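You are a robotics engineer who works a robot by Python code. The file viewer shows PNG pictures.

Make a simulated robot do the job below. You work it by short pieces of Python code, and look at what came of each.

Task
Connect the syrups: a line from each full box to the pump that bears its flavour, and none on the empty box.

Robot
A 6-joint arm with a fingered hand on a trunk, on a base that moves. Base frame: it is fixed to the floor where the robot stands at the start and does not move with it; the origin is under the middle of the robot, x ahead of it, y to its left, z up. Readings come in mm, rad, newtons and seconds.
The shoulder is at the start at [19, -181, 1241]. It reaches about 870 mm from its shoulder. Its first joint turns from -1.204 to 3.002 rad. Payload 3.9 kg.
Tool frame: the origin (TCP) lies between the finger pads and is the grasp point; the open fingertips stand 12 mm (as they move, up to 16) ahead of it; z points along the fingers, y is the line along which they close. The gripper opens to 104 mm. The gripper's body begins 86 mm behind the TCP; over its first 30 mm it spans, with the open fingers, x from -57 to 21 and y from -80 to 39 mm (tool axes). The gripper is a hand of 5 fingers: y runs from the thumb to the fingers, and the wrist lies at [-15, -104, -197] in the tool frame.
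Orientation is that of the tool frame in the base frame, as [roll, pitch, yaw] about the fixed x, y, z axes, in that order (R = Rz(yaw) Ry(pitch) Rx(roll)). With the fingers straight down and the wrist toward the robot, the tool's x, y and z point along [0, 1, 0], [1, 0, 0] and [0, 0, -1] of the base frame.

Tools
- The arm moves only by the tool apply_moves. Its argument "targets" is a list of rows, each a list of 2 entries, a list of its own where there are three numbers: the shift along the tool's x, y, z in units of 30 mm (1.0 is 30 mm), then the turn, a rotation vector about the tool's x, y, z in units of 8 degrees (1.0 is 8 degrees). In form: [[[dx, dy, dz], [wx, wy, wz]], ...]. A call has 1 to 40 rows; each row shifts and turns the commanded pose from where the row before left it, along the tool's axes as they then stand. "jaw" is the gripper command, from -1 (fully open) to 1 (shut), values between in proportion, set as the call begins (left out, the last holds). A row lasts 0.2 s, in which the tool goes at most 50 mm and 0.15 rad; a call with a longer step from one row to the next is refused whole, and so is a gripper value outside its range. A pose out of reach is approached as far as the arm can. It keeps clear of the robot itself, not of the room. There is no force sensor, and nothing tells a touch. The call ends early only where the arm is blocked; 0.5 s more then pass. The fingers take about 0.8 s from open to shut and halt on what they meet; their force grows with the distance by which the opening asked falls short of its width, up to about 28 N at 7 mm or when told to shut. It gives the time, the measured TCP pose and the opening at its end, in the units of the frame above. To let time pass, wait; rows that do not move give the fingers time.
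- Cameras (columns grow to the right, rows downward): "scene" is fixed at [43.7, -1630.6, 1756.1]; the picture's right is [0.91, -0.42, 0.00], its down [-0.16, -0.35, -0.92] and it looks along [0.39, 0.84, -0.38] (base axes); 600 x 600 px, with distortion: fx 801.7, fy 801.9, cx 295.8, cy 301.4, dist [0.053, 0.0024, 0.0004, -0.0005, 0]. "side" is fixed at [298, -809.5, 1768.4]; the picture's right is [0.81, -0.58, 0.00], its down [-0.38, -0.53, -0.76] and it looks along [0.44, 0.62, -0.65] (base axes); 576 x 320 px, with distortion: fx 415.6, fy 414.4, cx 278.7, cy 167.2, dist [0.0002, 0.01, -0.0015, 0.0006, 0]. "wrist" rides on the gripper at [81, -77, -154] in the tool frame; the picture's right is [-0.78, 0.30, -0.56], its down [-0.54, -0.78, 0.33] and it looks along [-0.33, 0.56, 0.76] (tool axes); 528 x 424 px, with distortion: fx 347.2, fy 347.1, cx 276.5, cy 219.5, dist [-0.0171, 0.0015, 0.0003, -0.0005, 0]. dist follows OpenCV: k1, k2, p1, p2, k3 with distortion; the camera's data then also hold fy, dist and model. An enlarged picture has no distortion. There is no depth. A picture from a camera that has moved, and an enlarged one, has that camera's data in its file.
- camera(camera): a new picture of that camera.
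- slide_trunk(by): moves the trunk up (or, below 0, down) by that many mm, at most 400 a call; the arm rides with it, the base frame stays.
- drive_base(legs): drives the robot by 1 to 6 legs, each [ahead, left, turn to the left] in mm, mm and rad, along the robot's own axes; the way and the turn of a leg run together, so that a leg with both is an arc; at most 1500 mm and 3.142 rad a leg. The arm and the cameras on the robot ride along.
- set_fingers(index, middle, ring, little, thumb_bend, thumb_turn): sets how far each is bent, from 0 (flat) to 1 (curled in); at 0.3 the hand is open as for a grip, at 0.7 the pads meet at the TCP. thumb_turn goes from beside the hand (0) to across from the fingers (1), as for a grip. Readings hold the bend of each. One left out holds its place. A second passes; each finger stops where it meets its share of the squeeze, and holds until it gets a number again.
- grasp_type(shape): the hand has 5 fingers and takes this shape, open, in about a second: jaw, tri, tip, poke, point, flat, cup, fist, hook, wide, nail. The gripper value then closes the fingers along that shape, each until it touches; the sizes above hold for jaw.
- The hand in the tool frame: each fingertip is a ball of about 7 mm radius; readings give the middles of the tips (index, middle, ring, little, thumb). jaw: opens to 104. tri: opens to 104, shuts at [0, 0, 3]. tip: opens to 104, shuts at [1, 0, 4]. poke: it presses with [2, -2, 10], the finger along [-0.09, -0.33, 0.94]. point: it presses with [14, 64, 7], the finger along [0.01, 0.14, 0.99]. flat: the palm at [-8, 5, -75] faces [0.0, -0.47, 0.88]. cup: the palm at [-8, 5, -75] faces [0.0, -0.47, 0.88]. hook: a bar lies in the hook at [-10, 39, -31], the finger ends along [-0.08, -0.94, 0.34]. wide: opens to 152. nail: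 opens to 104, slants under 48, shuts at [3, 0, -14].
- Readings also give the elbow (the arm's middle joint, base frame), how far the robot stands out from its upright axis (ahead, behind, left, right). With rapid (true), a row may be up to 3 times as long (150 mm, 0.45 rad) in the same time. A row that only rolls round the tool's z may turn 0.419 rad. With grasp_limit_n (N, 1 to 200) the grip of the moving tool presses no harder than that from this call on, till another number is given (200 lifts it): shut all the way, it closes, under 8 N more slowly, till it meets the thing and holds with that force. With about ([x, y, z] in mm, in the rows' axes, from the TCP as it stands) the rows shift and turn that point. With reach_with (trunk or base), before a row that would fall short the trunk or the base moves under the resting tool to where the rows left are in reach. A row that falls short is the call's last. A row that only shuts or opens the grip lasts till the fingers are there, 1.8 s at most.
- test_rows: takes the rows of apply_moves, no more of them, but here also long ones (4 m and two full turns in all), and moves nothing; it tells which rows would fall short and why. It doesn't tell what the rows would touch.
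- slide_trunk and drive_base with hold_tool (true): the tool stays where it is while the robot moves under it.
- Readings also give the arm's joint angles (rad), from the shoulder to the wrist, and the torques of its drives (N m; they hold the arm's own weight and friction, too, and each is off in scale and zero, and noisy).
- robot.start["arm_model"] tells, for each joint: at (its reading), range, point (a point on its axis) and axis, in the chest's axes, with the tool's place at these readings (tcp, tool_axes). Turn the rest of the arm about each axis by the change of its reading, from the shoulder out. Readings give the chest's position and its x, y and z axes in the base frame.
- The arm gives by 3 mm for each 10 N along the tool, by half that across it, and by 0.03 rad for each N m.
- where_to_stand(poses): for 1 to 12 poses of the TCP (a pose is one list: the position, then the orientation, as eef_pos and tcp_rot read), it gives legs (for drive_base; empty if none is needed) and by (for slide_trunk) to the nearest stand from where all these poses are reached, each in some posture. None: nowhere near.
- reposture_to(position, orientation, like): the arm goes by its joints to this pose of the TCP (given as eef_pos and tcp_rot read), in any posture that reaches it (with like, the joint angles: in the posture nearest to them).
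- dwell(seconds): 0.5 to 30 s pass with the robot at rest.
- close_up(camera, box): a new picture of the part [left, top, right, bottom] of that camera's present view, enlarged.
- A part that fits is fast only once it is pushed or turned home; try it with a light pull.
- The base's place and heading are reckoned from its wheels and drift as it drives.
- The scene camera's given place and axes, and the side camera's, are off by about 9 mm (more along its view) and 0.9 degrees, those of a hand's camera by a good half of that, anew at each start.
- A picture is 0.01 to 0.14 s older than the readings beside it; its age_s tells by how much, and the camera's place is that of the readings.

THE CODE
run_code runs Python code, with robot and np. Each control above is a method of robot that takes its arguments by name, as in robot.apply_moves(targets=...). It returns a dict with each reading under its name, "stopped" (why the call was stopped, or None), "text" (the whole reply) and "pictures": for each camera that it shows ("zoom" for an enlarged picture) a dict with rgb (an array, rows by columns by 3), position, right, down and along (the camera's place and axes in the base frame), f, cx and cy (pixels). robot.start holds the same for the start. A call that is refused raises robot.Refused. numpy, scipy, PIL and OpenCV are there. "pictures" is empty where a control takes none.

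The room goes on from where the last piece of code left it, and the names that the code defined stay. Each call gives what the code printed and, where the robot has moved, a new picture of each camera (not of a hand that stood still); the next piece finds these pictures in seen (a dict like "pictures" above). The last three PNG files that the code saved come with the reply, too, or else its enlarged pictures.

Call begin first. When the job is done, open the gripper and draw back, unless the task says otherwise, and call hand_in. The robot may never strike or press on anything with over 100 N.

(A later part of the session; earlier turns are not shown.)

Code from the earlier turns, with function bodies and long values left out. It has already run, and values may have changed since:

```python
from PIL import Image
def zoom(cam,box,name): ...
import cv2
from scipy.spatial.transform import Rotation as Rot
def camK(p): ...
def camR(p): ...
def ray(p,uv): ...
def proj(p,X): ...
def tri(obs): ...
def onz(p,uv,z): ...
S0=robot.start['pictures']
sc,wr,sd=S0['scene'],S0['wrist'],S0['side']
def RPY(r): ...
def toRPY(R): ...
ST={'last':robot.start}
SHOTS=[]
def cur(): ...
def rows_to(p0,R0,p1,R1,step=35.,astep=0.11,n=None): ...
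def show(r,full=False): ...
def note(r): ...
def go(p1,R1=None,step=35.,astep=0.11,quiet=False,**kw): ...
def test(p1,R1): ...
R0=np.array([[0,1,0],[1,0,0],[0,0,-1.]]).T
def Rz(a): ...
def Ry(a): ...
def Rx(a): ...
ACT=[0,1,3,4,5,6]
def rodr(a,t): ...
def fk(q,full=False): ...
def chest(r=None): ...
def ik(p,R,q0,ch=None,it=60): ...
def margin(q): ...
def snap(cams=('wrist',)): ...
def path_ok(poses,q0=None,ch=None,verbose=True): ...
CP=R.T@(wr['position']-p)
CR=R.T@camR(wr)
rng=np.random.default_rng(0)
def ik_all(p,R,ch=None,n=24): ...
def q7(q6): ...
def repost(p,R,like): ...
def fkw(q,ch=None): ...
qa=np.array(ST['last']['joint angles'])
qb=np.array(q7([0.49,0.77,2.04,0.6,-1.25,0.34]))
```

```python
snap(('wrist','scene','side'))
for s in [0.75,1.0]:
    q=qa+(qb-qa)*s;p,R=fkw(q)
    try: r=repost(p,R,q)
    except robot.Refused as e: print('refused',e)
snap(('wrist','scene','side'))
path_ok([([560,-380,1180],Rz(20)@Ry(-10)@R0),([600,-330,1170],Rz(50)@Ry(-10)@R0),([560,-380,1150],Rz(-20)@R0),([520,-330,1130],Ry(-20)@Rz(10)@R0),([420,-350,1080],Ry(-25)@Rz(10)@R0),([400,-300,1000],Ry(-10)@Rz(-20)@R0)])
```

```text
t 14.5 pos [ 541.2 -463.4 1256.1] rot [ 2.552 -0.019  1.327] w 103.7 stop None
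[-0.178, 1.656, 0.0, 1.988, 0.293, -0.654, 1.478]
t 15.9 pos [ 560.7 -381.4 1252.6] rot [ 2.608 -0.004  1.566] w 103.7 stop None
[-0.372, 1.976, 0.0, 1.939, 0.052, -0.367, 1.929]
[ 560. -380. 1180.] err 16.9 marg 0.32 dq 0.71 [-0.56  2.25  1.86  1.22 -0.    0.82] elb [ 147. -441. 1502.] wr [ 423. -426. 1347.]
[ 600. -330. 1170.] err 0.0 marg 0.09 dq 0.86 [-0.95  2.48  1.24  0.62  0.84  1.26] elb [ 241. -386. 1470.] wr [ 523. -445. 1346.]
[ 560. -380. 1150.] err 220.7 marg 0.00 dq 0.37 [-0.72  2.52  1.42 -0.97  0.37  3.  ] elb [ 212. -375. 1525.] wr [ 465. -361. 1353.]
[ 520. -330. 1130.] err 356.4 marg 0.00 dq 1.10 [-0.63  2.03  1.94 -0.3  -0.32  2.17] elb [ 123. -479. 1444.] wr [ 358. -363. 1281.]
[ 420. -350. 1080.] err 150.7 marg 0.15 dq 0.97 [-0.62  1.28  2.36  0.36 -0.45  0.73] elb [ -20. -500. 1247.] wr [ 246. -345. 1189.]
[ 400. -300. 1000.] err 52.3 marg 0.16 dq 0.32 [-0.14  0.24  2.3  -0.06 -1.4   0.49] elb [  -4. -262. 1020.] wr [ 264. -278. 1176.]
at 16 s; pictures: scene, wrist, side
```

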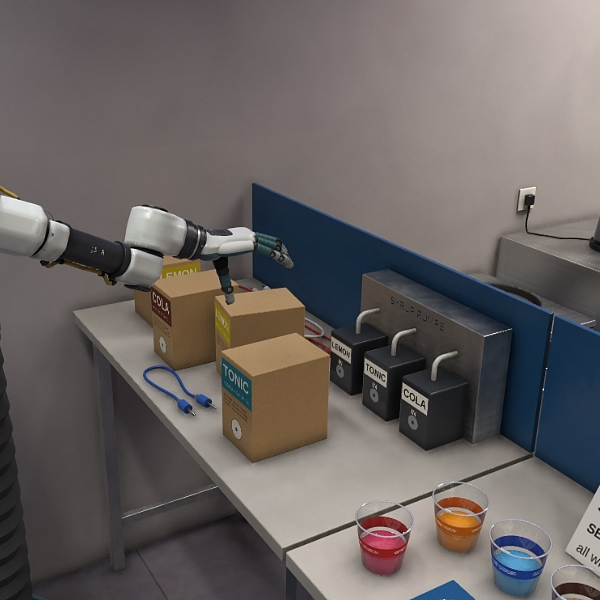

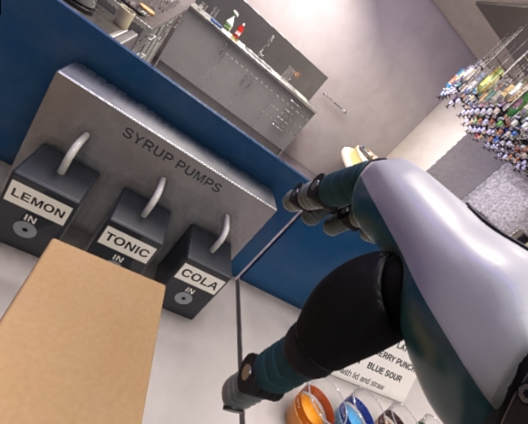

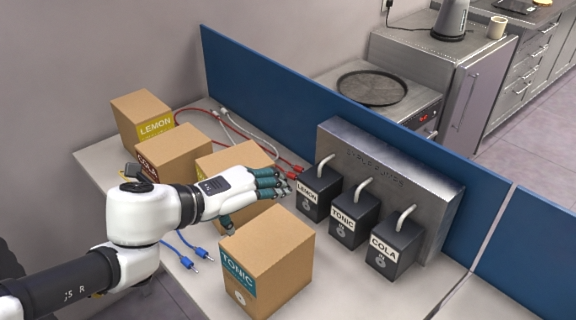

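```python
def rows_path(poses):
    p0,Ra=cur();rows=[]
    for p1,R1 in poses:
        rows+=rows_to(p0,Ra,np.array(p1,float),R1);p0,Ra=np.array(p1,float),R1
    return rows
def jpath(qb,n=12):
    qa=np.array(ST['last']['joint angles']);qb=np.array(qb)
    p,R=cur();pf,Rf=fkw(qa);off=p-pf
    return [(fkw(qa+(qb-qa)*s)[0]+off,fkw(qa+(qb-qa)*s)[1]) for s in np.linspace(0,1,n+1)[1:]]
q=qa+(qb-qa)*0.6;p,R=fkw(q);r=repost(p,R,q)
rows=rows_path(jpath(qb,10));print(robot.test_rows(targets=rows)['text'])
r=note(robot.apply_moves(targets=rows));print(r['text'])
```

```text
t 18.2 pos [ 536.6 -485.7 1270.3] rot [ 2.496 -0.01   1.268] w 103.7 stop None
[-0.072, 1.527, 0.0, 1.988, 0.29, -0.742, 1.34]
every row is in reach
fingertips at the last pose, as now bent (base frame): [[611.0, -378.0, 1277.0], [612.0, -395.0, 1277.0], [610.0, -412.0, 1280.0], [599.0, -427.0, 1295.0], [510.0, -384.0, 1218.0]]
time: 21.1
eef_pos: [559.9, -383.5, 1251.3]
tcp_rot: [2.609, 0.001, 1.568]
grip_width: 103.7
shape: jaw
bend: [0.3, 0.3, 0.3, 0.3, 0.3, 0.97]
fingertips: [[6.3, 58.0, 3.2], [-11.6, 59.1, 4.1], [-28.4, 58.4, 0.3], [-43.0, 56.4, -19.0], [-0.2, -59.3, 2.6]]
joint angles: [0.485, 0.78, 0.0, 2.042, 0.602, -1.244, 0.344]
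joint torques: [13.1, 9.72, -0.96, 5.6, -0.75, 1.26, -0.03]
elbow: [145.5, -413.9, 1146.8]
joints allow a turn about the tool's z of: [1.745, -1.571]
trunk travel left (down, up): [-445.0, 12.0]
robot x, y, heading: [-0.6, 0.3, 0.001]
stands out: [621.0, 284.0, 284.0, 495.0]
chest position: [-28.7, -4.1, 1342.3]
chest axes: [[1.0, 0.0, -0.0016], [0.0, 1.0, 0.0033], [0.0016, -0.0033, 1.0]]
at 21 s; pictures: scene, wrist, side
```

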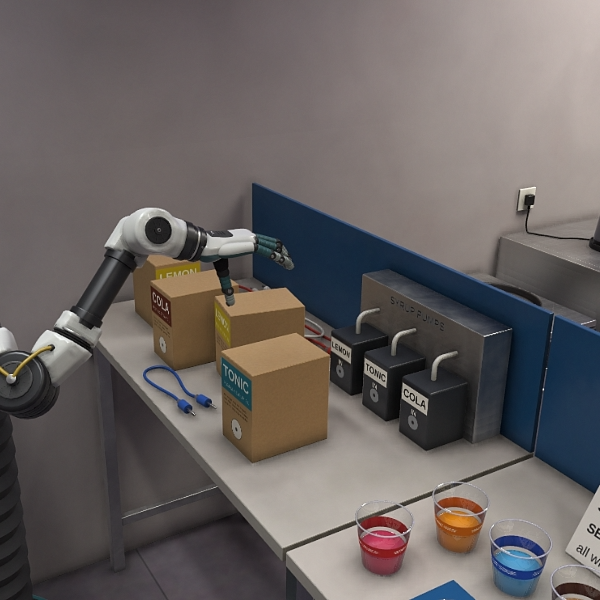

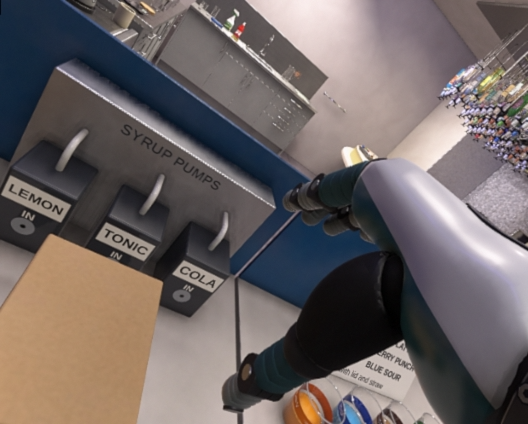

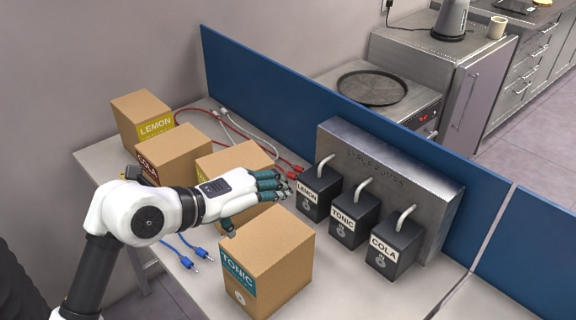

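```python
snap(('wrist','scene','side'))
cal=[([560,-380,1180],Rz(20)@Ry(-10)@R0),([600,-330,1170],Rz(50)@Ry(-10)@R0),([600,-250,1150],Rz(-20)@R0),([520,-230,1130],Ry(-20)@Rz(10)@R0),([430,-300,1100],Ry(-20)@Rz(10)@R0),([420,-280,1000],Ry(-10)@Rz(-20)@R0)]
path_ok(cal)
```

```text
[ 560. -380. 1180.] err 0.0 marg 0.46 dq 0.12 [ 0.67  0.7   1.73  0.95 -1.55 -0.14] elb [ 191. -394. 1163.] wr [ 436. -441. 1356.]
[ 600. -330. 1170.] err 0.0 marg 0.27 dq 0.12 [ 0.95  0.51  1.31  1.08 -1.74 -0.72] elb [ 264. -342. 1199.] wr [ 523. -445. 1346.]
[ 600. -250. 1150.] err 0.0 marg 0.25 dq 0.13 [ 0.83 -0.04  1.55 -0.25 -1.76  0.24] elb [ 274. -169. 1141.] wr [ 497. -228. 1347.]
[ 520. -230. 1130.] err 0.0 marg 0.27 dq 0.13 [ 0.37  0.12  2.19  0.2  -1.55 -0.07] elb [ 157. -219. 1047.] wr [ 358. -263. 1281.]
[ 430. -300. 1100.] err 0.0 marg 0.11 dq 0.52 [-0.28  1.08  2.41  0.4  -0.92  0.7 ] elb [  -4. -473. 1186.] wr [ 268. -333. 1251.]
[ 420. -280. 1000.] err 0.0 marg 0.11 dq 0.36 [-0.05  0.1   2.24 -0.14 -1.41  0.38] elb [  24. -215. 1013.] wr [ 284. -258. 1176.]
at 21 s; pictures: none, as the robot has not moved
```

```python
cal[-1]=([410,-280,1020],Ry(-10)@Rz(-20)@R0)
ids=[]
for p,R in cal:
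    r=go(p,R);ids.append(snap(('wrist','scene','side')))
def sheet(ims,name,cols=2):
    h=max(i.shape[0] for i in ims);w=max(i.shape[1] for i in ims);rows=(len(ims)+cols-1)//cols
    A=np.zeros((rows*h,cols*w,3),np.uint8)
    for k,i in enumerate(ims):A[k//cols*h:k//cols*h+i.shape[0],k%cols*w:k%cols*w+i.shape[1]]=i
    Image.fromarray(A).save(name)
sheet([SHOTS[i]['pics']['wrist']['rgb'] for i in ids],'a.png');print(ids)
```

```text
t 22.6 pos [ 560.1 -380.7 1178.5] rot [ 2.965 -0.001  1.918] w 103.7 stop None
   err [ 0.1 -0.7 -1.5] [ 0.094 -0.091 -0.107]
t 24.2 pos [ 599.2 -330.6 1170. ] rot [ 2.967 -0.003  2.444] w 103.7 stop None
   err [-0.8 -0.6  0. ] [0.113 0.13  0.031]
t 27.1 pos [ 600.7 -249.  1148.7] rot [-3.139  0.002  1.224] w 103.7 stop None
   err [ 0.7  1.  -1.3] [-0.057  0.179  0.13 ]
t 28.8 pos [ 520.1 -230.1 1130.7] rot [2.793 0.062 1.729] w 103.7 stop None
   err [ 0.1 -0.1  0.7] [-0.105 -0.273 -0.328]
t 30.4 pos [ 426.9 -301.7 1101.4] rot [2.793 0.064 1.735] w 103.7 stop None
   err [-3.1 -1.7  1.4] [-0.217 -0.292  0.016]
t 32.9 pos [ 411.9 -277.3 1018.7] rot [ 2.987 -0.059  1.236] w 103.7 stop None
   err [ 1.9  2.7 -1.3] [0.16  0.526 0.57 ]
[8, 9, 10, 11, 12, 13]
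at 33 s; pictures: scene, wrist, side, a.png
```

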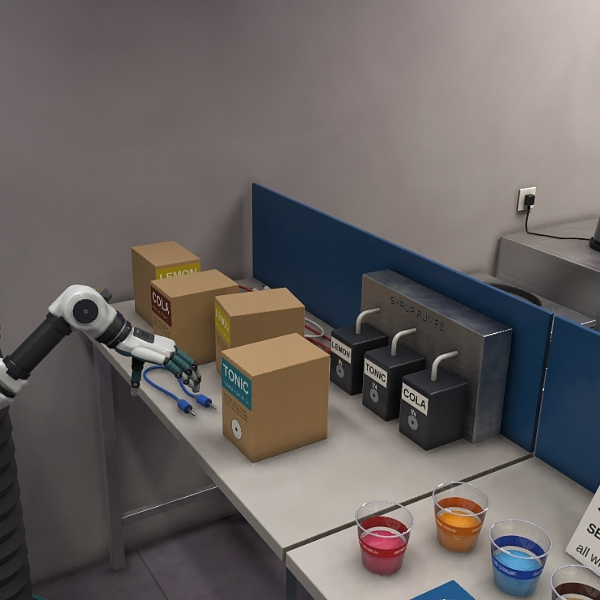

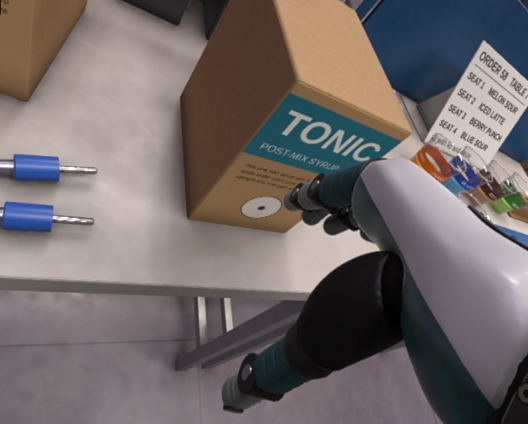

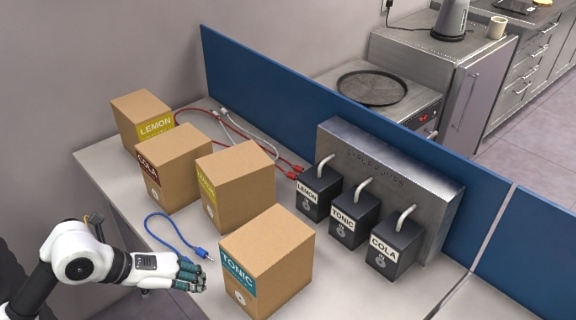

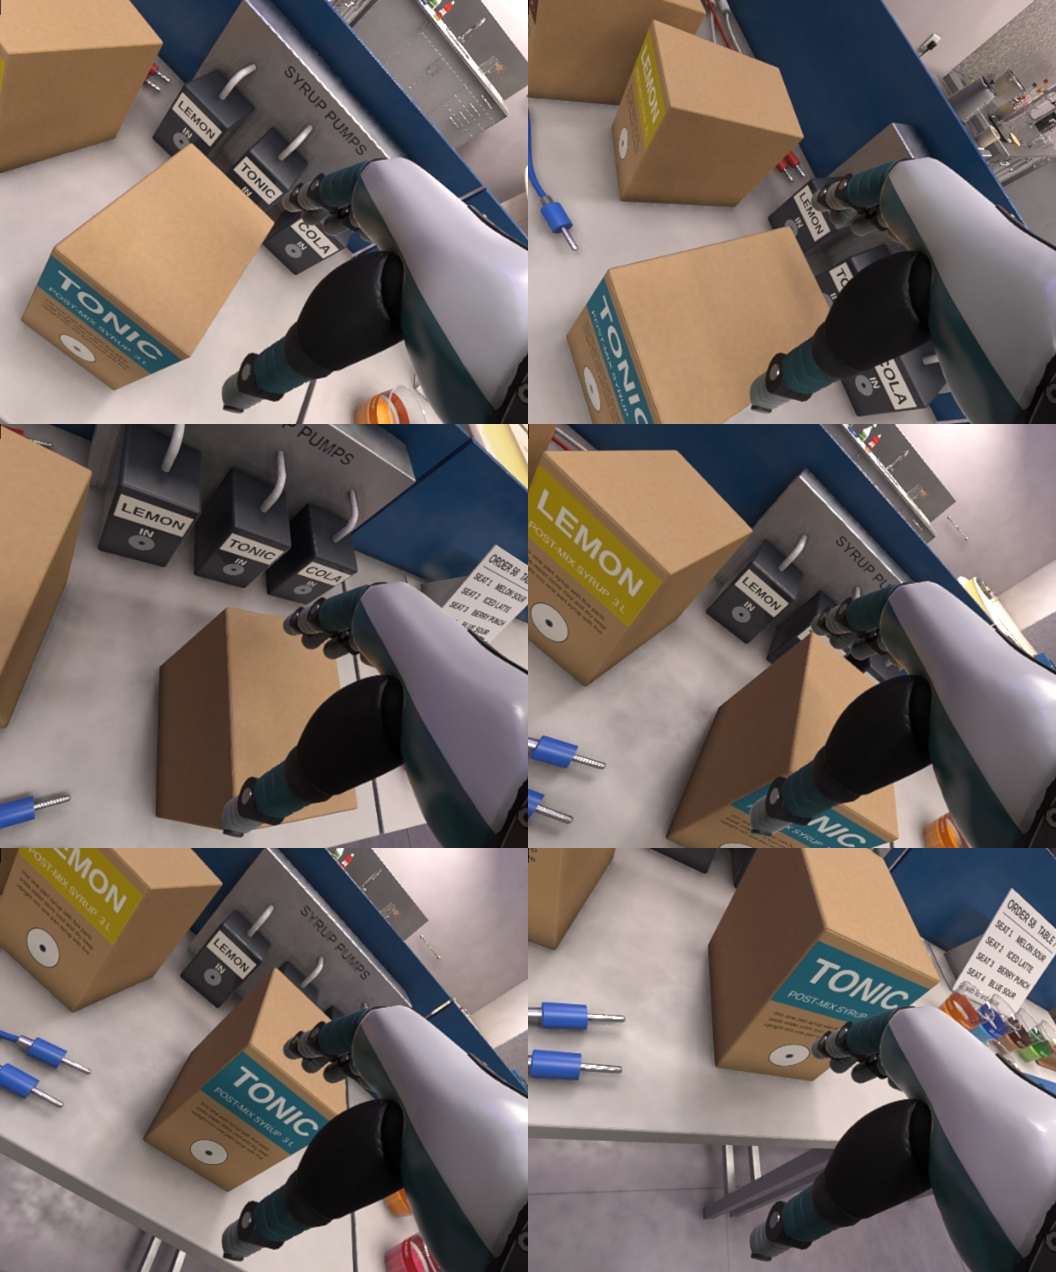

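```python
OBS={
0:dict(TP=(198,215),LP=(51,65),pL=(204,50),pC=(308,125),TtFL=(198,152),TtFR=(283,200),TtBL=(238,60),TtBR=(305,107),TbFL=(154,204),TbFR=(221,238),LbFR=(87,109),tipA=(107,162),tipB=(91,189)),
1:dict(TP=(226,240),LP=(87,97),pL=(226,76),TtFL=(231,184),TtBL=(267,94),TbFL=(183,228),TbFR=(245,260),LbFR=(118,137),tipA=(139,189),tipB=(126,218)),
2:dict(TP=(177,234),LP=(46,105),pL=(186,82),pC=(284,148),TtFL=(172,186),TtFR=(243,227),TtBL=(211,101),TtBR=(270,139),TbFL=(137,222),TbFR=(198,254),LbFR=(76,142),tipA=(96,188),tipB=(82,213)),
3:dict(TP=(92,258),pL=(121,58),pC=(253,143),TtFL=(50,193),TtFR=(175,249),TtBL=(131,73),TtBR=(222,128),TbFL=(41,247),TbFR=(132,281)),
7:dict(pL=(23,226),pC=(182,296),TtBL=(50,235),TtBR=(162,281)),
8:dict(TP=(77,349),pC=(293,253),TtFL=(54,247),TtFR=(190,356),TtBL=(191,144),TtBR=(273,224),TbFL=(22,320),TbFR=(117,389),LtBR=(162,42)),
9:dict(LP=(95,143),TP=(63,388),TtFL=(80,270),TtBL=(263,228),TbFL=(39,337),LtFR=(144,108),LtFL=(125,20),LtBR=(275,138),LtBL=(249,68),LbFR=(93,200),tipA=(49,251)),
10:dict(pL=(141,118),pT=(237,150),pC=(305,171),TtBL=(228,184),TbBL=(160,243),TbFL=(156,393),LtBR=(91,47),tipA=(70,373)),
11:dict(LP=(21,199),pL=(213,190),LtFR=(135,152),LtFL=(18,27),LtBL=(152,27),LtBR=(225,106),LbFR=(59,261),TbFL=(139,411),TtBL=(282,212),tipA=(77,341),tipB=(44,395)),
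12:dict(LP=(43,100),TP=(208,305),pL=(212,129),LtFR=(142,56),LtBR=(221,35),LbFR=(75,162),TtBL=(276,120),TtFL=(244,188),TbFL=(144,291),TbFR=(228,343),tipA=(90,223),tipB=(63,257)),
13:dict(TP=(261,208),TtFL=(297,81),TtFR=(410,133),TbFL=(188,217),TbFR=(284,233),TbBL=(181,97),LbFR=(25,101),tipA=(97,171),tipB=(94,221)),
}
def darkspot(img,uv,rad=3):
    g=cv2.GaussianBlur(img.astype(np.float32).mean(2),(0,0),0.7);u,v=int(round(uv[0])),int(round(uv[1]))
    w=g[v-rad:v+rad+1,u-rad:u+rad+1];j,i=np.unravel_index(w.argmin(),w.shape);u+=i-rad;v+=j-rad
    w=g[v-rad:v+rad+1,u-rad:u+rad+1];th=w.min()+0.6*(np.median(w)-w.min());m=np.clip(th-w,0,None)
    yy,xx=np.mgrid[-rad:rad+1,-rad:rad+1];return (u+(m*xx).sum()/m.sum(),v+(m*yy).sum()/m.sum())
for s,d in OBS.items():
    for k in d:
        if k in('TP','LP','pL','pT','pC'):
            n=darkspot(SHOTS[s]['pics']['wrist']['rgb'],d[k],2 if k[0]=='p' else 3)
            if np.hypot(*(np.array(n)-d[k]))<2: d[k]=n
            else: print('kept',s,k,n)
FIX={'scene':dict(TP=(236.5,429),pL=(340.3,371),pT=(374,395.3),pC=(412.7,422),TtFR=(251.5,376),TtFL=(221.3,351.5),TtBL=(295,333),TtBR=(330,355),TbFR=(252,462),TbFL=(223,435),LtFL=(214.5,296),LtFR=(230.5,316),LtBL=(285.5,287.5),LtBR=(304.5,306),tipA=(216,407.7),tipB=(195,414.7),CPo=(162.5,344.5),CtFL=(150.5,281),CtFR=(170,300.5),CtBL=(215.5,269),CtBR=(238,284.5)),
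'side':dict(TP=(240,298),pL=(305,203),pT=(340,231),pC=(381,262),TtFR=(253,276),TtFL=(219,241),TtBL=(280,204),TtBR=(316,233),LtFL=(195,160),LtFR=(214,187),LtBL=(252,139.5),LtBR=(275,164),LP=(209,211),tipA=(214,261),tipB=(198,272),CPo=(155,195),CtFL=(134.5,146),CtFR=(156,167),CtBL=(187,121.5),CtBR=(212,141))}
from scipy.optimize import least_squares
CP0,CR0=CP.copy(),CR.copy()
def mkcam(base,pos,M):
    c={k:v for k,v in base.items()};c['position']=pos;c['right'],c['down'],c['along']=M.T;return c
def rv(v): return Rot.from_rotvec(v).as_matrix()
names=sorted({k for d in list(OBS.values())+list(FIX.values()) for k in d});sids=list(OBS)
X0=np.array([tri([(SHOTS[s]['pics']['wrist'],OBS[s][n]) for s in sids if n in OBS[s]]+[(S0[c],FIX[c][n]) for c in FIX if n in FIX[c]])[0] for n in names])
def unpack(x):
    return x[:6],x[6:12],x[12:18],x[18:18+6*len(sids)].reshape(-1,6),x[18+6*len(sids):].reshape(-1,3)
def res(x,detail=False):
    he,a,b,ds,X=unpack(x);out=[];cp=CP0+he[:3];cr=CR0@rv(he[3:]/1000)
    for s,d in zip(sids,ds):
        R=SHOTS[s]['R']@rv(d[3:]/1000);p=SHOTS[s]['p']+d[:3]
        c=mkcam(wr,p+R@cp,R@cr);ks=list(OBS[s]);e=proj(c,X[[names.index(k) for k in ks]])-np.array([OBS[s][k] for k in ks])
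        w=np.array([0.4 if k in('TP','LP','pL','pT','pC') else 0.9 for k in ks])[:,None]
        out.append((e/w).ravel());out.append(d/np.array([.7,.7,.7,2,2,2]))
        if detail:print(s,np.abs(e).max().round(1),ks[np.abs(e).max(1).argmax()],d.round(1))
    for cn,d in (('scene',a),('side',b)):
        c=mkcam(S0[cn],S0[cn]['position']+d[:3],camR(S0[cn])@rv(d[3:]/1000));ks=list(FIX[cn])
        e=proj(c,X[[names.index(k) for k in ks]])-np.array([FIX[cn][k] for k in ks]);out.append(e.ravel()/0.7);out.append(d/np.array([10,10,10,15,15,15]))
        if detail:print(cn,np.abs(e).max().round(1),ks[np.abs(e).max(1).argmax()],d.round(1))
    out.append(he/np.array([5,5,5,9,9,9]))
    return np.concatenate(out)
sol=least_squares(res,np.r_[np.zeros(18+6*len(sids)),X0.ravel()],loss='soft_l1');res(sol.x,True)
he,a,b,ds,X=unpack(sol.x);print('he',he,np.sqrt(np.diag(np.linalg.inv(sol.jac.T@sol.jac)))[:6])
PT=dict(zip(names,X))
for n in names:print(n,PT[n].round(1))
```

```text
kept 2 pC (np.float64(281.90746041940463), np.float64(148.89022733339277))
kept 8 pC (np.float64(292.86857310155705), np.float64(250.57223975447764))
kept 10 pT (np.float64(237.88973139508764), np.float64(153.86051746097263))
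kept 10 pC (np.float64(302.37558018337864), np.float64(173.77694697327493))
0 2.8 TtFL [-0.4  0.1  0.3  1.   0.2  0.7]
1 3.8 TtFL [-0.1 -0.1  0.2 -0.1 -0.1 -0.1]
2 4.0 TbFL [ 0.  -0.  -0.1  1.8 -0.5 -0.2]
3 1.1 TtBR [-0.2  0.1 -0.3  0.7 -0.4  0.7]
7 1.0 TtBL [-0.1 -0.3 -0.1  0.5 -0.3  0.6]
8 2.1 TtBR [-0.4 -0.   0.1 -1.5 -0.8  0. ]
9 2.7 LtFR [ 0.4  0.3  0.1 -0.9 -0.2 -0.1]
10 3.8 pC [ 0.8  0.1 -0.2 -1.5  0.3 -2.7]
11 2.9 TtBL [-0.2  0.1 -0.2  0.6 -0.5 -1.8]
12 13.0 LtFR [ 0.1 -0.3  0.   0.8  2.7  0.1]
13 1.4 LbFR [ 0.3 -0.1  0.2 -1.6  0.3  1.5]
scene 2.4 LtFR [ 11.7  15.2  -6.8  10.1   6.  -12. ]
side 2.9 pL [ 2.  -3.5  0.6  2.7  3.3  2.5]
he [ 3.929 -0.392 -9.719 -4.749  5.911 -8.297] [1.355 1.393 2.229 2.722 2.47  2.475]
CPo [514.   92.8 931.4]
CtBL [ 683.7  185.  1068.9]
CtBR [ 693.    50.5 1073.1]
CtFL [ 510.   155.7 1072.3]
CtFR [ 527.3   56.8 1056. ]
LP [611.5 -53.2 928. ]
LbFR [ 610.8 -113.6  885.5]
LtBL [ 788.    -8.5 1073.4]
LtBR [ 783.1 -125.7 1070.2]
LtFL [ 618.1    6.2 1072. ]
LtFR [ 612.9 -110.1 1062.4]
TP [ 537.3 -332.9  927.5]
TbBL [ 703.  -251.3  884.5]
TbFL [ 532.2 -273.   885. ]
TbFR [ 547.6 -393.9  884.3]
TtBL [ 703.7 -251.8 1069.5]
TtBR [ 720.3 -371.7 1069.8]
TtFL [ 531.7 -271.6 1069.2]
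TtFR [ 546.4 -393.  1070.3]
pC [ 868.7 -450.7  928.5]
pL [ 843.8 -191.8  925.5]
pT [ 850.7 -325.6  929.2]
tipA [ 550.2 -183.   893.1]
tipB [ 499.6 -190.3  892.8]
at 33 s; pictures: none, as the robot has not moved
```

```python
CAL=dict(he=he.copy(),scene=a.copy(),side=b.copy())
def fixcam(pic,name,shot=None):
    if name=='wrist':
        M=camR(pic);Rt=M@CR0.T
        return mkcam(pic,pic['position']+Rt@CAL['he'][:3],M@rv(CAL['he'][3:]/1000))
    d=CAL[name];return mkcam(pic,pic['position']+d[:3],camR(pic)@rv(d[3:]/1000))
SC=fixcam(sc,'scene');SD=fixcam(sd,'side');TZ=884.5
for n,uv in dict(FR=(286,551),FL=(73,310),BL=(253,277),BR=(532,455)).items(): print(n,onz(SC,uv,TZ))
print('side FL',onz(SD,(72,154),TZ),'BL',onz(SD,(209,96),TZ),'BR',onz(SD,(468,274),TZ))
print('wall floor',onz(SC,(40,580),0),onz(SC,(235,512),0),'leg',onz(SC,(118,570),0))
print('panel',tri([(SC,(361,274)),(SD,(317,125))]),tri([(SC,(484,336)),(SD,(449,201))]))
print('partition',tri([(SC,(252,183)),(SD,(200,24))]),tri([(SC,(553,314)),(SD,(513,185))]))
print('far lemon top',[onz(SD,uv,1069.5).round() for uv in [(110,100),(142,88),(172,108),(136,123)]])
print('cola top',[onz(SD,uv,1069.5).round() for uv in [(134.5,146),(156,167),(212,141),(187,121.5)]])
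print('red plugs',onz(SD,(300,168),894),onz(SD,(291,176),894),'white',onz(SD,(215,113),894),onz(SD,(224,110),894))
def Z(cam,box,name=None):
    p=robot.close_up(camera=cam,box=[float(b) for b in box])['pictures']['zoom']
    if name: Image.fromarray(p['rgb']).save(name)
    return fixcam(p,cam)
za=Z('side',[165,90,315,190],'a.png');zb=Z('side',[105,80,205,150],'b.png');zc=Z('wrist',[0,140,120,250],'c.png')
```

```text
FR [ 500.781 -652.084  884.5  ]
FL [378.644 507.245 884.5  ]
BL [936.738 558.212 884.5  ]
BR [1058.994 -589.228  884.5  ]
side FL [377.095 497.629 884.5  ] BL [940.901 564.353 884.5  ] BR [1050.953 -587.321  884.5  ]
wall floor [208.958 527.831   0.   ] [877.507 594.038   0.   ] leg [436.517 471.146   0.   ]
panel (array([ 933.614, -112.327, 1120.629]), array([1.244, 1.244])) (array([ 978.518, -508.041, 1121.774]), array([1.379, 1.379]))
partition (array([ 950.295,  589.033, 1174.321]), array([1.963, 1.963])) (array([1066.424, -583.677, 1180.493]), array([0.706, 0.706]))
far lemon top [array([ 537.,  439., 1070.]), array([ 650.,  453., 1070.]), array([ 678.,  280., 1070.]), array([ 556.,  265., 1070.])]
cola top [array([ 511.,  160., 1070.]), array([ 523.,   40., 1070.]), array([ 696.,   55., 1070.]), array([ 683.,  184., 1070.])]
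red plugs [955.492 -23.139 894.   ] [908.217 -37.3   894.   ] white [891.848 424.281 894.   ] [930.575 422.559 894.   ]
at 33 s; pictures: a.png, b.png, c.png
```

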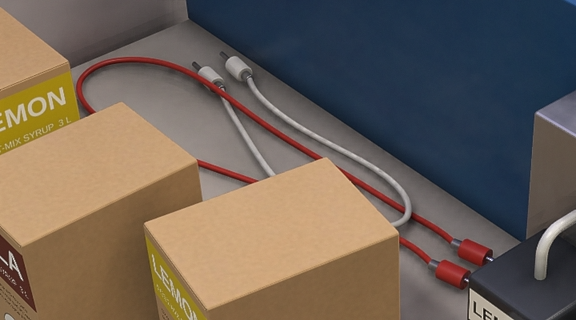

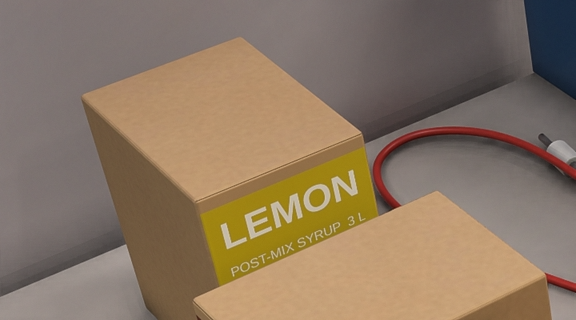

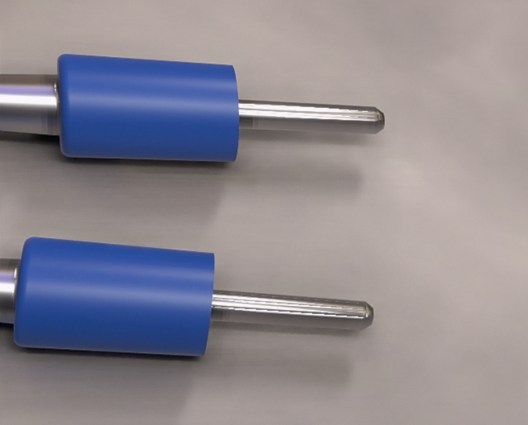

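```python
for uv in [(14,375),(25,480),(38,595)]:
    o,v=ray(SC,uv);t=-(o[:2]@v[:2])/(v[:2]@v[:2]);P=o+t*v;print(P.round(),np.hypot(*P[:2]))
def plen(c,pts,z=888):
    P=np.array([onz(c,p,z) for p in pts]);print(P[:,:2].round().tolist());return np.linalg.norm(np.diff(P,axis=0),axis=1).sum()
print('red',plen(za,[(455,243),(400,205),(340,168),(280,132),(225,97),(180,72),(140,61),(105,62),(84,75),(81,97),(92,115),(200,163),(255,180),(400,238),(432,263)]))
print('white',plen(za,[(248,77),(262,103),(295,128),(350,155),(390,180),(408,203),(405,222),(390,228),(340,215),(300,195),(272,174),(245,135),(221,88)]))
print('blue',plen(SD,[(194,248),(184,240),(174,226),(163,214),(153,213),(146,219),(147,230),(158,240),(172,249),(180,257)]))
for n,(a_,b_) in dict(A=((61,105),(236,112)),B=((18,292),(210,303))).items():
    print(n,onz(zc,a_,894.5),onz(zc,b_,894.5))
print(onz(zc,(385,119),894.5),onz(zc,(375,315),894.5))
print('dia',np.linalg.norm(onz(zc,(150,59),894.5)-onz(zc,(150,160),894.5)),np.linalg.norm(onz(zc,(300,102),894.5)-onz(zc,(300,129),894.5)))
def width(c,a_,b_,P):
    o,v1=ray(c,a_);o,v2=ray(c,b_);return np.arccos(v1@v2)*np.linalg.norm(P-o)
print(width(zc,(150,59),(150,160),onz(zc,(150,110),894.5)),width(zc,(300,102),(300,129),onz(zc,(300,115),894.5)))
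```

```text
[169. -12. 971.] 169.4923407905812
[165. -11. 714.] 164.8812370809113
[162. -11. 399.] 162.59855597555728
[[946.0, 5.0], [936.0, 89.0], [921.0, 181.0], [903.0, 278.0], [887.0, 377.0], [870.0, 456.0], [842.0, 506.0], [806.0, 529.0], [772.0, 518.0], [749.0, 476.0], [743.0, 435.0], [800.0, 279.0], [833.0, 217.0], [905.0, 45.0], [908.0, -6.0]]
red 1156.7140503842459
[[931.0, 398.0], [916.0, 340.0], [921.0, 275.0], [943.0, 195.0], [953.0, 131.0], [945.0, 87.0], [924.0, 63.0], [906.0, 64.0], [875.0, 112.0], [859.0, 166.0], [854.0, 215.0], [867.0, 296.0], [893.0, 396.0]]
white 716.2084718569479
[[528.0, -112.0], [519.0, -71.0], [518.0, -9.0], [512.0, 52.0], [490.0, 73.0], [465.0, 62.0], [451.0, 21.0], [461.0, -30.0], [479.0, -81.0], [485.0, -117.0]]
blue 408.9131266436595
A [ 530.611 -128.861  894.5  ] [ 540.681 -157.383  894.5  ]
B [ 487.319 -134.177  894.5  ] [ 493.586 -163.72   894.5  ]
[ 550.208 -185.239  894.5  ] [ 499.147 -192.919  894.5  ]
dia 25.631092035218643 7.322954142717808
20.951880076099737 5.965243244387647
at 33 s; pictures: none, as the robot has not moved
```

```python
Z0=[[[0,0,0],[0,0,0]]]
def jaw(j,**kw):
    r=note(robot.apply_moves(targets=Z0,jaw=float(j),**kw));print('jaw',j,'w',r['grip_width'],r['bend'],r['fingertips']);return r
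r=note(robot.grasp_type(shape='tri'));print(r['grip_width'],r['fingertips'])
for j in [-0.5,0,0.25,0.45,0.6,1.0,0.6]: jaw(j)
show(ST['last'])
Z('scene',[40,270,220,420],'a.png');Z('side',[40,205,220,310],'b.png')
```

```text
102.0 [[7.5, 58.7, 2.8], [-9.6, 59.5, 4.3], [-25.0, -7.1, -52.3], [-36.8, -8.5, -56.6], [-0.2, -59.3, 2.6]]
jaw -0.5 w 78.9 [0.4, 0.4, 0.95, 0.96, 0.39, 0.99] [[9.0, 46.0, 4.0], [-9.8, 46.0, 4.3], [-25.0, -7.3, -54.9], [-35.0, -8.1, -62.1], [0.4, -46.6, 2.7]]
jaw 0 w 47.4 [0.52, 0.53, 0.95, 0.97, 0.53, 1.0] [[9.3, 29.4, 3.5], [-8.7, 30.7, 2.6], [-24.9, -6.8, -55.9], [-37.3, -7.7, -61.7], [0.1, -30.6, 3.7]]
jaw 0.25 w 37.2 [0.55, 0.55, 0.95, 0.96, 0.56, 1.0] [[7.7, 27.3, 3.2], [-9.6, 25.5, 4.2], [-25.0, -6.8, -54.9], [-35.7, -8.4, -61.9], [0.1, -27.1, 3.4]]
jaw 0.45 w 26.2 [0.59, 0.59, 0.95, 0.96, 0.6, 1.0] [[8.4, 20.7, 3.9], [-9.1, 20.9, 4.0], [-25.0, -6.8, -54.9], [-35.7, -8.4, -61.9], [0.8, -20.7, 2.9]]
jaw 0.6 w 20.3 [0.64, 0.64, 0.95, 0.96, 0.63, 1.0] [[9.2, 14.7, 2.9], [-9.3, 16.5, 2.8], [-25.5, -7.3, -55.3], [-36.4, -8.1, -62.0], [-0.8, -13.3, 1.6]]
jaw 1.0 w 0.0 [0.71, 0.72, 0.97, 0.98, 0.72, 1.0] [[11.2, 0.2, 3.2], [-10.1, 0.0, 2.0], [-25.3, -6.9, -58.3], [-35.8, -7.9, -64.0], [1.7, 1.1, 0.5]]
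jaw 0.6 w 20.2 [0.61, 0.62, 0.95, 0.96, 0.62, 1.0] [[9.0, 18.0, 3.8], [-8.3, 18.7, 3.8], [-25.3, -6.5, -56.6], [-35.9, -7.7, -61.5], [0.0, -18.2, 3.3]]
t 41.8 pos [ 412.  -277.5 1018.5] rot [ 2.989 -0.058  1.236] w 20.2 stop None
at 42 s; pictures: scene, wrist, side, a.png, b.png
```

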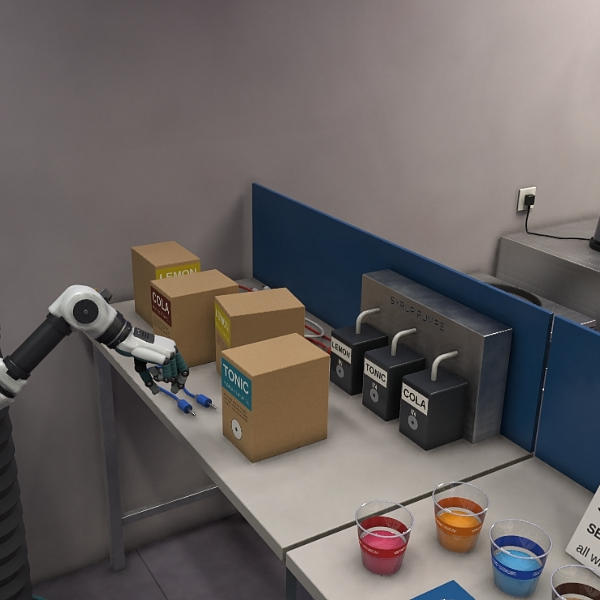

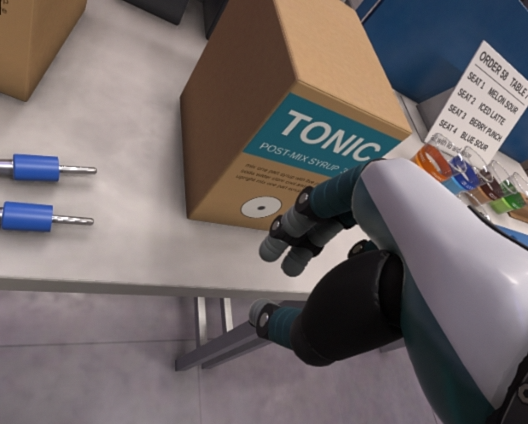

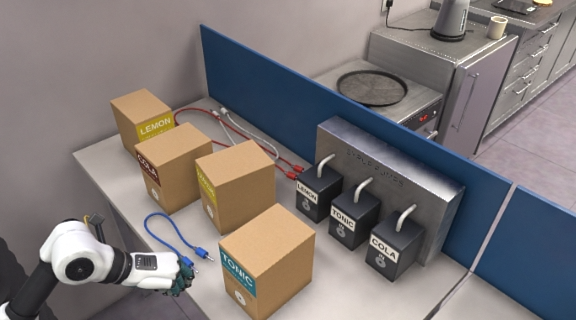

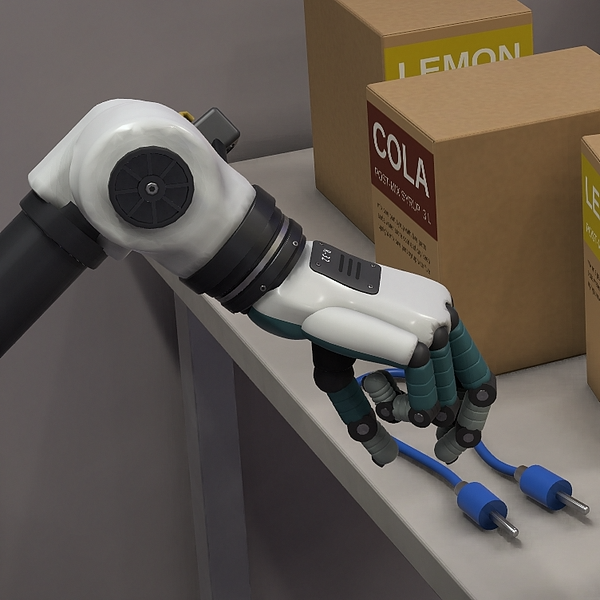

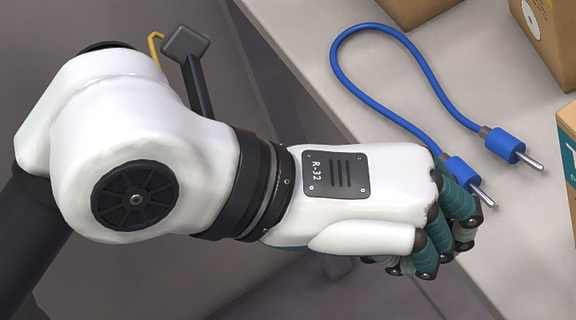

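```python
import time
def obox(c,yaw,sx,sy,z0,z1): return dict(c=np.array([c[0],c[1],(z0+z1)/2]),R=Rz(yaw),h=np.array([sx/2,sy/2,(z1-z0)/2]))
U=np.array([np.cos(np.radians(6)),np.sin(np.radians(6)),0]);V=np.array([-U[1],U[0],0]);UP=np.array([0,0,1.])
OB=dict(table=obox((775,-600),6,566,2330,TZ-30,TZ),
 tonic=obox((625.7,-322),7,174,122,TZ,1070),lemon=obox((700,-60.5),-3.5,174,122,TZ,1070),cola=obox((603,109),6,174,122,TZ,1070),far=obox((605,359),97,174,122,TZ,1070),
 panel=obox(np.array([956,-310,0])+40*U,6,80,400,TZ,1122),part=obox(np.array([1008,3,0])+10*U,6,20,3000,TZ,1180),wall=obox(np.array([543,561,0])+50*V,6,4000,100,0,2500))
for n,c in dict(pL=(844,-192),pT=(856.5,-321.5),pC=(869,-451)).items():
    c=np.array([*c,0.]);OB[n]=obox(c+50*U,6,100,92,TZ,1010);OB[n+'pipe']=obox(c+68*U,6,64,14,1010,1065)
HS=np.array([[9,17,3,7],[-9,17,3,7],[0,-17,3,7],[13,42,-22,9],[-8,44,-22,9],[13,32,-62,12],[-26,35,-25,9],[-42,25,-35,8],[-46,15,-70,12],[2,5,-85,22],[-36,5,-85,22],[0,-20,-110,22],[-35,-20,-110,22],[3,-38,-20,10],[7,-35,-60,16],[-15,-50,-125,35],[-15,-71,-153,42],[-15,-104,-197,58],[85,-79,-163,22],[45,-75,-160,14]],float)
HN=['ti','tm','tt','pipI','pipM','mcpI','pipR','pipL','mcpL','palm1','palm2','palm3','palm4','thumb','thbase','neck','neck2','wrist','cam','brk']
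def sdist(P,o):
    d=np.abs((P-o['c'])@o['R'])-o['h'];return np.linalg.norm(np.maximum(d,0),axis=1)+np.minimum(d.max(1),0)
def clear(P,r,names_,skip=()):
    best=(1e9,'','')
    for n,o in OB.items():
        if n in skip: continue
        d=sdist(P,o)-r;i=d.argmin()
        if d[i]<best[0]:best=(round(float(d[i]),1),names_[i],n)
    return best
def hand_clear(p,R,k0=0,skip=()): return clear(HS[k0:,:3]@R.T+p,HS[k0:,3],HN[k0:],skip)
def arm_clear(q,ch):
    cp,cR=ch;p,R,pts,axs=fk(q,True);fe=pts[3]+206*axs[3]
    P=np.r_[np.linspace(pts[1],pts[2],5),np.linspace(pts[2],pts[3],3)[1:],np.linspace(pts[3],fe,5)[1:]]@cR.T+cp
    return clear(P,np.array([65]*5+[55]*2+[42]*3+[48]),['up']*5+['el']*2+['fore']*4)
def chest_at(x,y,h,s=100):
    pitch=0.0344+(0.0015-0.0344)*s/100;c=np.array([-21.2-7.8*s/100,-4.5,1241.7+1.01*s]);Rh=Rz(np.degrees(h))
    return np.array([x,y,0])+Rh@c,Rh@Ry(np.degrees(pitch))@Rx(0.2)
def base_clear(x,y):
    P=np.array([[x,y,TZ-10]]);return min(sdist(P,OB['table'])[0]-175,sdist(P,OB['wall'])[0]-284,np.hypot(x-436,y-471)-330,np.hypot(x-550,y+610)-330)
def plugR(yaw,tilt=10,roll=0):
    # tool orientation with the pin (tool +x, tilted) pointing along yaw; roll>0 brings the wrist over the plug
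    return Rz(yaw)@Rx(roll)@Ry(-tilt)@np.diag([1,-1,-1.])
Rt=plugR(0,10,20);print(Rt@[-15,-104,-197],Rt@[85,-79,-163],Rt@[np.cos(.1745),0,np.sin(.1745)])
def eval_stand(poses,x,y,h,s=100,seed=None):
    ch=chest_at(x,y,h,s);q=np.array(seed if seed is not None else q7([0.4,0.5,1.6,0.5,-1.2,0.3]));out=[]
    for p,R in poses:
        q,e=ik(p,R,q,ch,30)
        if e>0.5:return None
        out.append((q,arm_clear(q,ch)))
    return out
def sing(q):
    p,R,pts,axs=fk(q,True);J=np.r_[np.cross(axs,p-pts).T,300*axs.T];return np.linalg.svd(J,compute_uv=False)[-1]
def score(out):
    return min(min(margin(q)/0.35,c[0]/40,sing(q)/55,(1.45-q[1])/0.3,(-q[5])/0.4) for q,c in out)
def find_stand(poses,n=500,box=((0,300),(-450,230),(-0.8,1.7)),ss=(100,),top=5):
    res_=[]
    for k in range(n):
        if k>n*0.6 and res_:
            res_.sort(key=lambda t:-t[0]);b=res_[rng.integers(min(3,len(res_)))];x,y,h=np.array(b[1:4])+rng.normal(size=3)*[25,25,0.1];s=b[4]
        else: x,y,h=[rng.uniform(*b) for b in box];s=ss[rng.integers(len(ss))]
        bc=base_clear(x,y)
        if bc<25:continue
        out=eval_stand(poses,x,y,h,s)
        if out is None:continue
        res_.append((min(score(out),bc/35),x,y,h,s,out))
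    res_.sort(key=lambda t:-t[0])
    for t in res_[:top]:print(np.round(t[:5],2))
    if res_:
        for q,c in res_[0][5]:print('   ',q[ACT].round(2),c,round(sing(q)))
    return res_
t0=time.time()
sv=[([700,230,1130],Rz(90)@R0),([800,300,1130],R0),([800,50,1130],R0)]
rs=find_stand(sv);print(time.time()-t0)
```

```text
[-48.981  32.265 215.43 ] [ 55.404  14.285 191.732] [ 1. -0.  0.]
[  0.92  47.17  -1.51   1.   100.  ]
[  0.82  54.91   1.01   1.   100.  ]
[  0.82  10.53  75.02   0.9  100.  ]
[  0.82  45.17  25.26   0.94 100.  ]
[  0.81  19.86  98.99   0.88 100.  ]
    [ 0.75  0.7   1.45  1.02 -1.69 -0.51] (73.5, 'up', 'cola') 84
    [ 1.18  0.27  0.64 -0.34 -1.37  0.76] (124.6, 'el', 'cola') 54
    [ 0.39  1.01  1.62  0.48 -1.61  0.92] (98.6, 'el', 'lemon') 51
6.181079626083374
at 42 s; pictures: none, as the robot has not moved
```

```python
def basepose(): return np.array(ST['last']['robot x, y, heading'],float)
def drive(x,y,h,hold=False):
    # straight way with the turn apart from it
    for k in range(2):
        b=basepose();d=Rz(-np.degrees(b[2]))[:2,:2]@(np.array([x,y])-b[:2]);dh=h-b[2];legs=[]
        if np.linalg.norm(d)>8:legs.append([float(d[0]),float(d[1]),0.])
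        if abs(dh)>0.03:legs.append([0.,0.,float(dh)])
        if not legs:break
        r=note(robot.drive_base(legs=legs,**({'hold_tool':True} if hold else {})));show(r);print('  base',basepose())
        if r['stopped']:print(r['text']);break
def safe(poses,k0=0,skip=(),q0=None,ch=None,start=None,verbose=True):
    p0,Ra=start or cur();q=np.array(ST['last']['joint angles']) if q0 is None else q0;ch=ch or chest();ok=True
    for p1,R1 in poses:
        p1=np.array(p1,float);w=Rot.from_matrix(Ra.T@R1).as_rotvec();n=max(2,int(max(np.linalg.norm(p1-p0)/15,np.linalg.norm(w)/0.06)))
        we=0;mm=9;hc=(1e9,);ac=(1e9,);sg=1e9
        for i in range(1,n+1):
            p=p0+(p1-p0)*i/n;R=Ra@rv(w*i/n);q,e=ik(p,R,q,ch);we=max(we,e);mm=min(mm,margin(q));sg=min(sg,sing(q))
            hc=min(hc,hand_clear(p,R,k0,skip));ac=min(ac,arm_clear(q,ch))
        if verbose:print(p1.round(),'err %.1f marg %.2f sing %d'%(we,mm,sg),q[ACT].round(2),hc,ac)
        ok&=bool(we<1 and mm>0.04 and hc[0]>0 and ac[0]>5);p0,Ra=p1,R1
    return ok
def run(poses,force=False,k0=0,skip=(),**kw):
    if not safe(poses,k0,skip) and not force: print('NOT RUN');return False
    for p,R in poses:
        r=go(p,R,**kw)
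        if r['stopped'] or np.linalg.norm(cur()[0]-np.array(p))>8: print('SHORT',r['text']);return False
    return True
if run([([450,-270,1100],Ry(-10)@R0),([520,-270,1160],Ry(-10)@R0)]):
    drive(47,0,1.0)
    if run([([600,220,1140],Rz(80)@Ry(-10)@R0)]):
        print(snap(('wrist','scene','side')))
```

```text
[ 450. -270. 1100.] err 0.0 marg 0.18 sing 58 [ 0.22  0.31  2.33  0.26 -1.7   0.21] (55.4, 'pipI', 'tonic') (238.3, 'fore', 'tonic')
[ 520. -270. 1160.] err 0.0 marg 0.20 sing 62 [ 0.55  0.21  2.09  0.21 -1.81  0.11] (58.2, 'tm', 'tonic') (213.3, 'el', 'tonic')
t 43.2 pos [ 450.  -271.5 1100.7] rot [2.965 0.002 1.567] w 20.5 stop None
   err [ 0.  -1.5  0.7] [-0.115 -0.118 -0.217]
t 44.9 pos [ 519.6 -269.9 1159.3] rot [ 2.964 -0.002  1.566] w 20.5 stop None
   err [-0.4  0.1 -0.7] [ 0.114 -0.176 -0.275]
t 48.3 pos [ 563.   274.3 1160. ] rot [2.966 0.    2.532] w 20.5 stop None
  base [48.5   -0.     0.963]
t 49.0 pos [ 552.1  293.3 1158.9] rot [ 2.966 -0.001  2.571] w 20.5 stop None
  base [45.8  0.9  1. ]
[ 600.  220. 1140.] err 0.0 marg 0.25 sing 43 [ 0.21  1.07  2.09  1.15 -1.18  0.11] (65.6, 'tt', 'cola') (58.8, 'el', 'cola')
t 51.0 pos [ 600.5  219.2 1139.5] rot [ 2.963 -0.003  2.963] w 20.5 stop None
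   err [ 0.5 -0.8 -0.5] [ 0.259  0.128 -0.233]
14
at 51 s; pictures: scene, wrist, side
```

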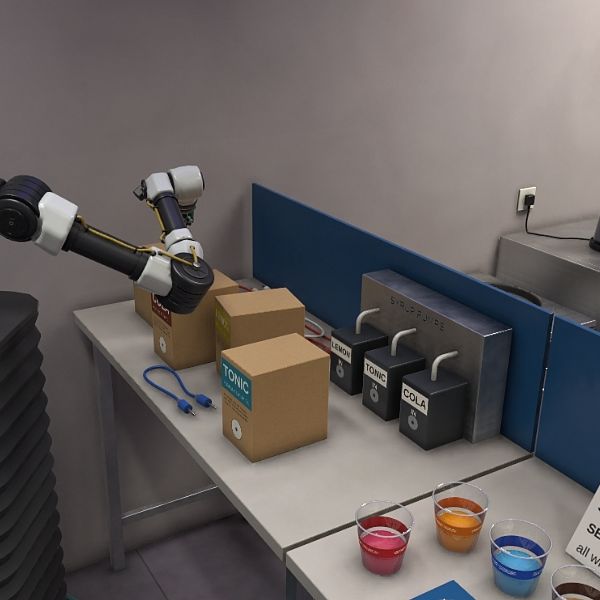

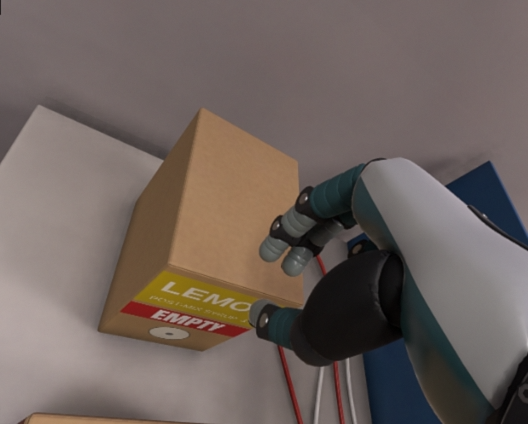

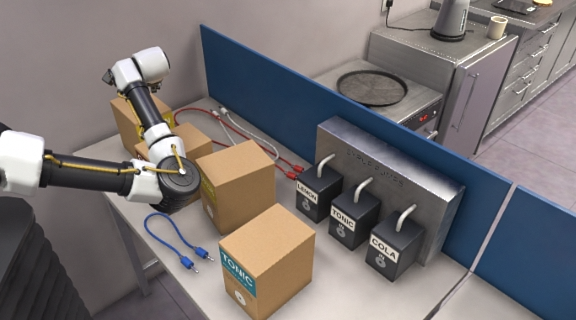

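```python
ids=[]
for p,R in [([760,260,1140],Rz(30)@R0),([800,60,1140],Rz(10)@R0),([820,-60,1150],Rz(10)@R0)]:
    if run([(p,R)]): ids.append(snap(('wrist','scene','side')))
print(ids)
sheet([SHOTS[i]['pics']['wrist']['rgb'] for i in ids],'a.png')
```

```text
[ 760.  260. 1140.] err 0.0 marg 0.39 sing 52 [ 0.87  0.43  1.3   0.14 -1.58  0.27] (65.0, 'ti', 'far') (41.6, 'up', 'cola')
t 53.2 pos [ 760.5  263.8 1142.6] rot [3.14  0.003 2.097] w 20.5 stop None
   err [0.5 3.8 2.6] [-0.103 -0.165  0.149]
[ 800.   60. 1140.] err 0.0 marg 0.37 sing 43 [ 0.36  1.08  1.64  0.62 -1.52  0.81] (83.9, 'tt', 'lemon') (47.9, 'up', 'cola')
t 54.9 pos [ 798.5   57.7 1138.9] rot [ 3.138 -0.002  1.745] w 20.5 stop None
   err [-1.5 -2.3 -1.1] [ 0.149 -0.183 -0.019]
[ 820.  -60. 1150.] err 162.0 marg 0.57 sing 0 [ 0.01  1.4   1.75  1.01 -1.29  1.  ] (64.5, 'tt', 'lemon') (114.6, 'up', 'tonic')
NOT RUN
[15, 16]
at 55 s; pictures: scene, wrist, side, a.png
```

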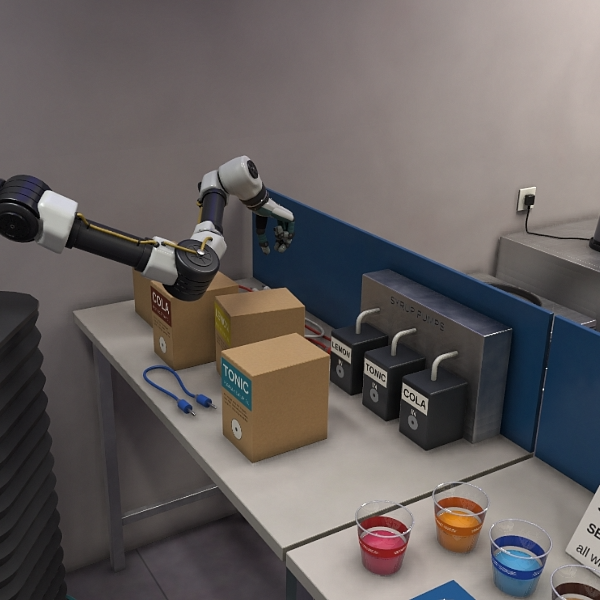

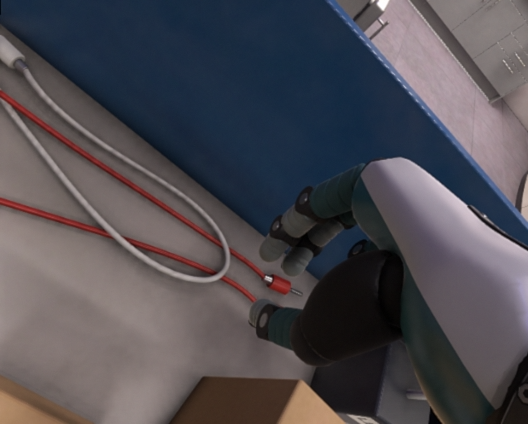

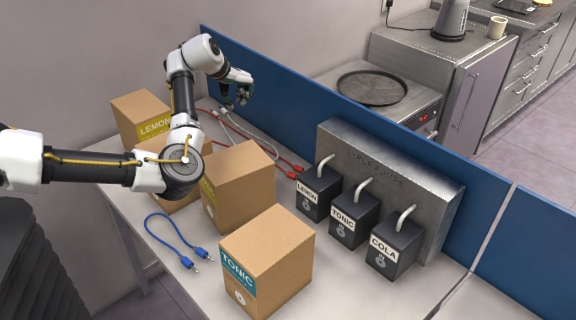

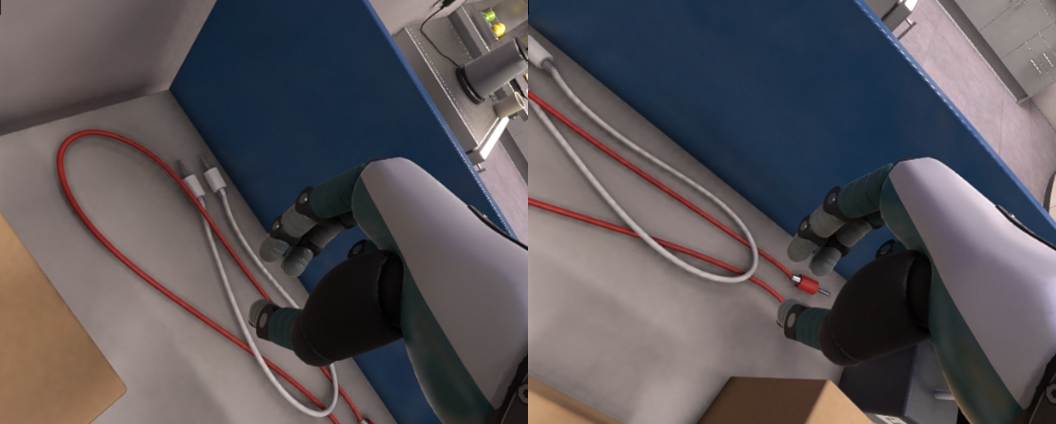

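```python
Z('wrist',[70,180,310,330],'a.png');Z('side',[200,95,260,140],'b.png');Z('side',[255,135,315,190],'c.png')
```

```text
at 55 s; pictures: a.png, b.png, c.png
```

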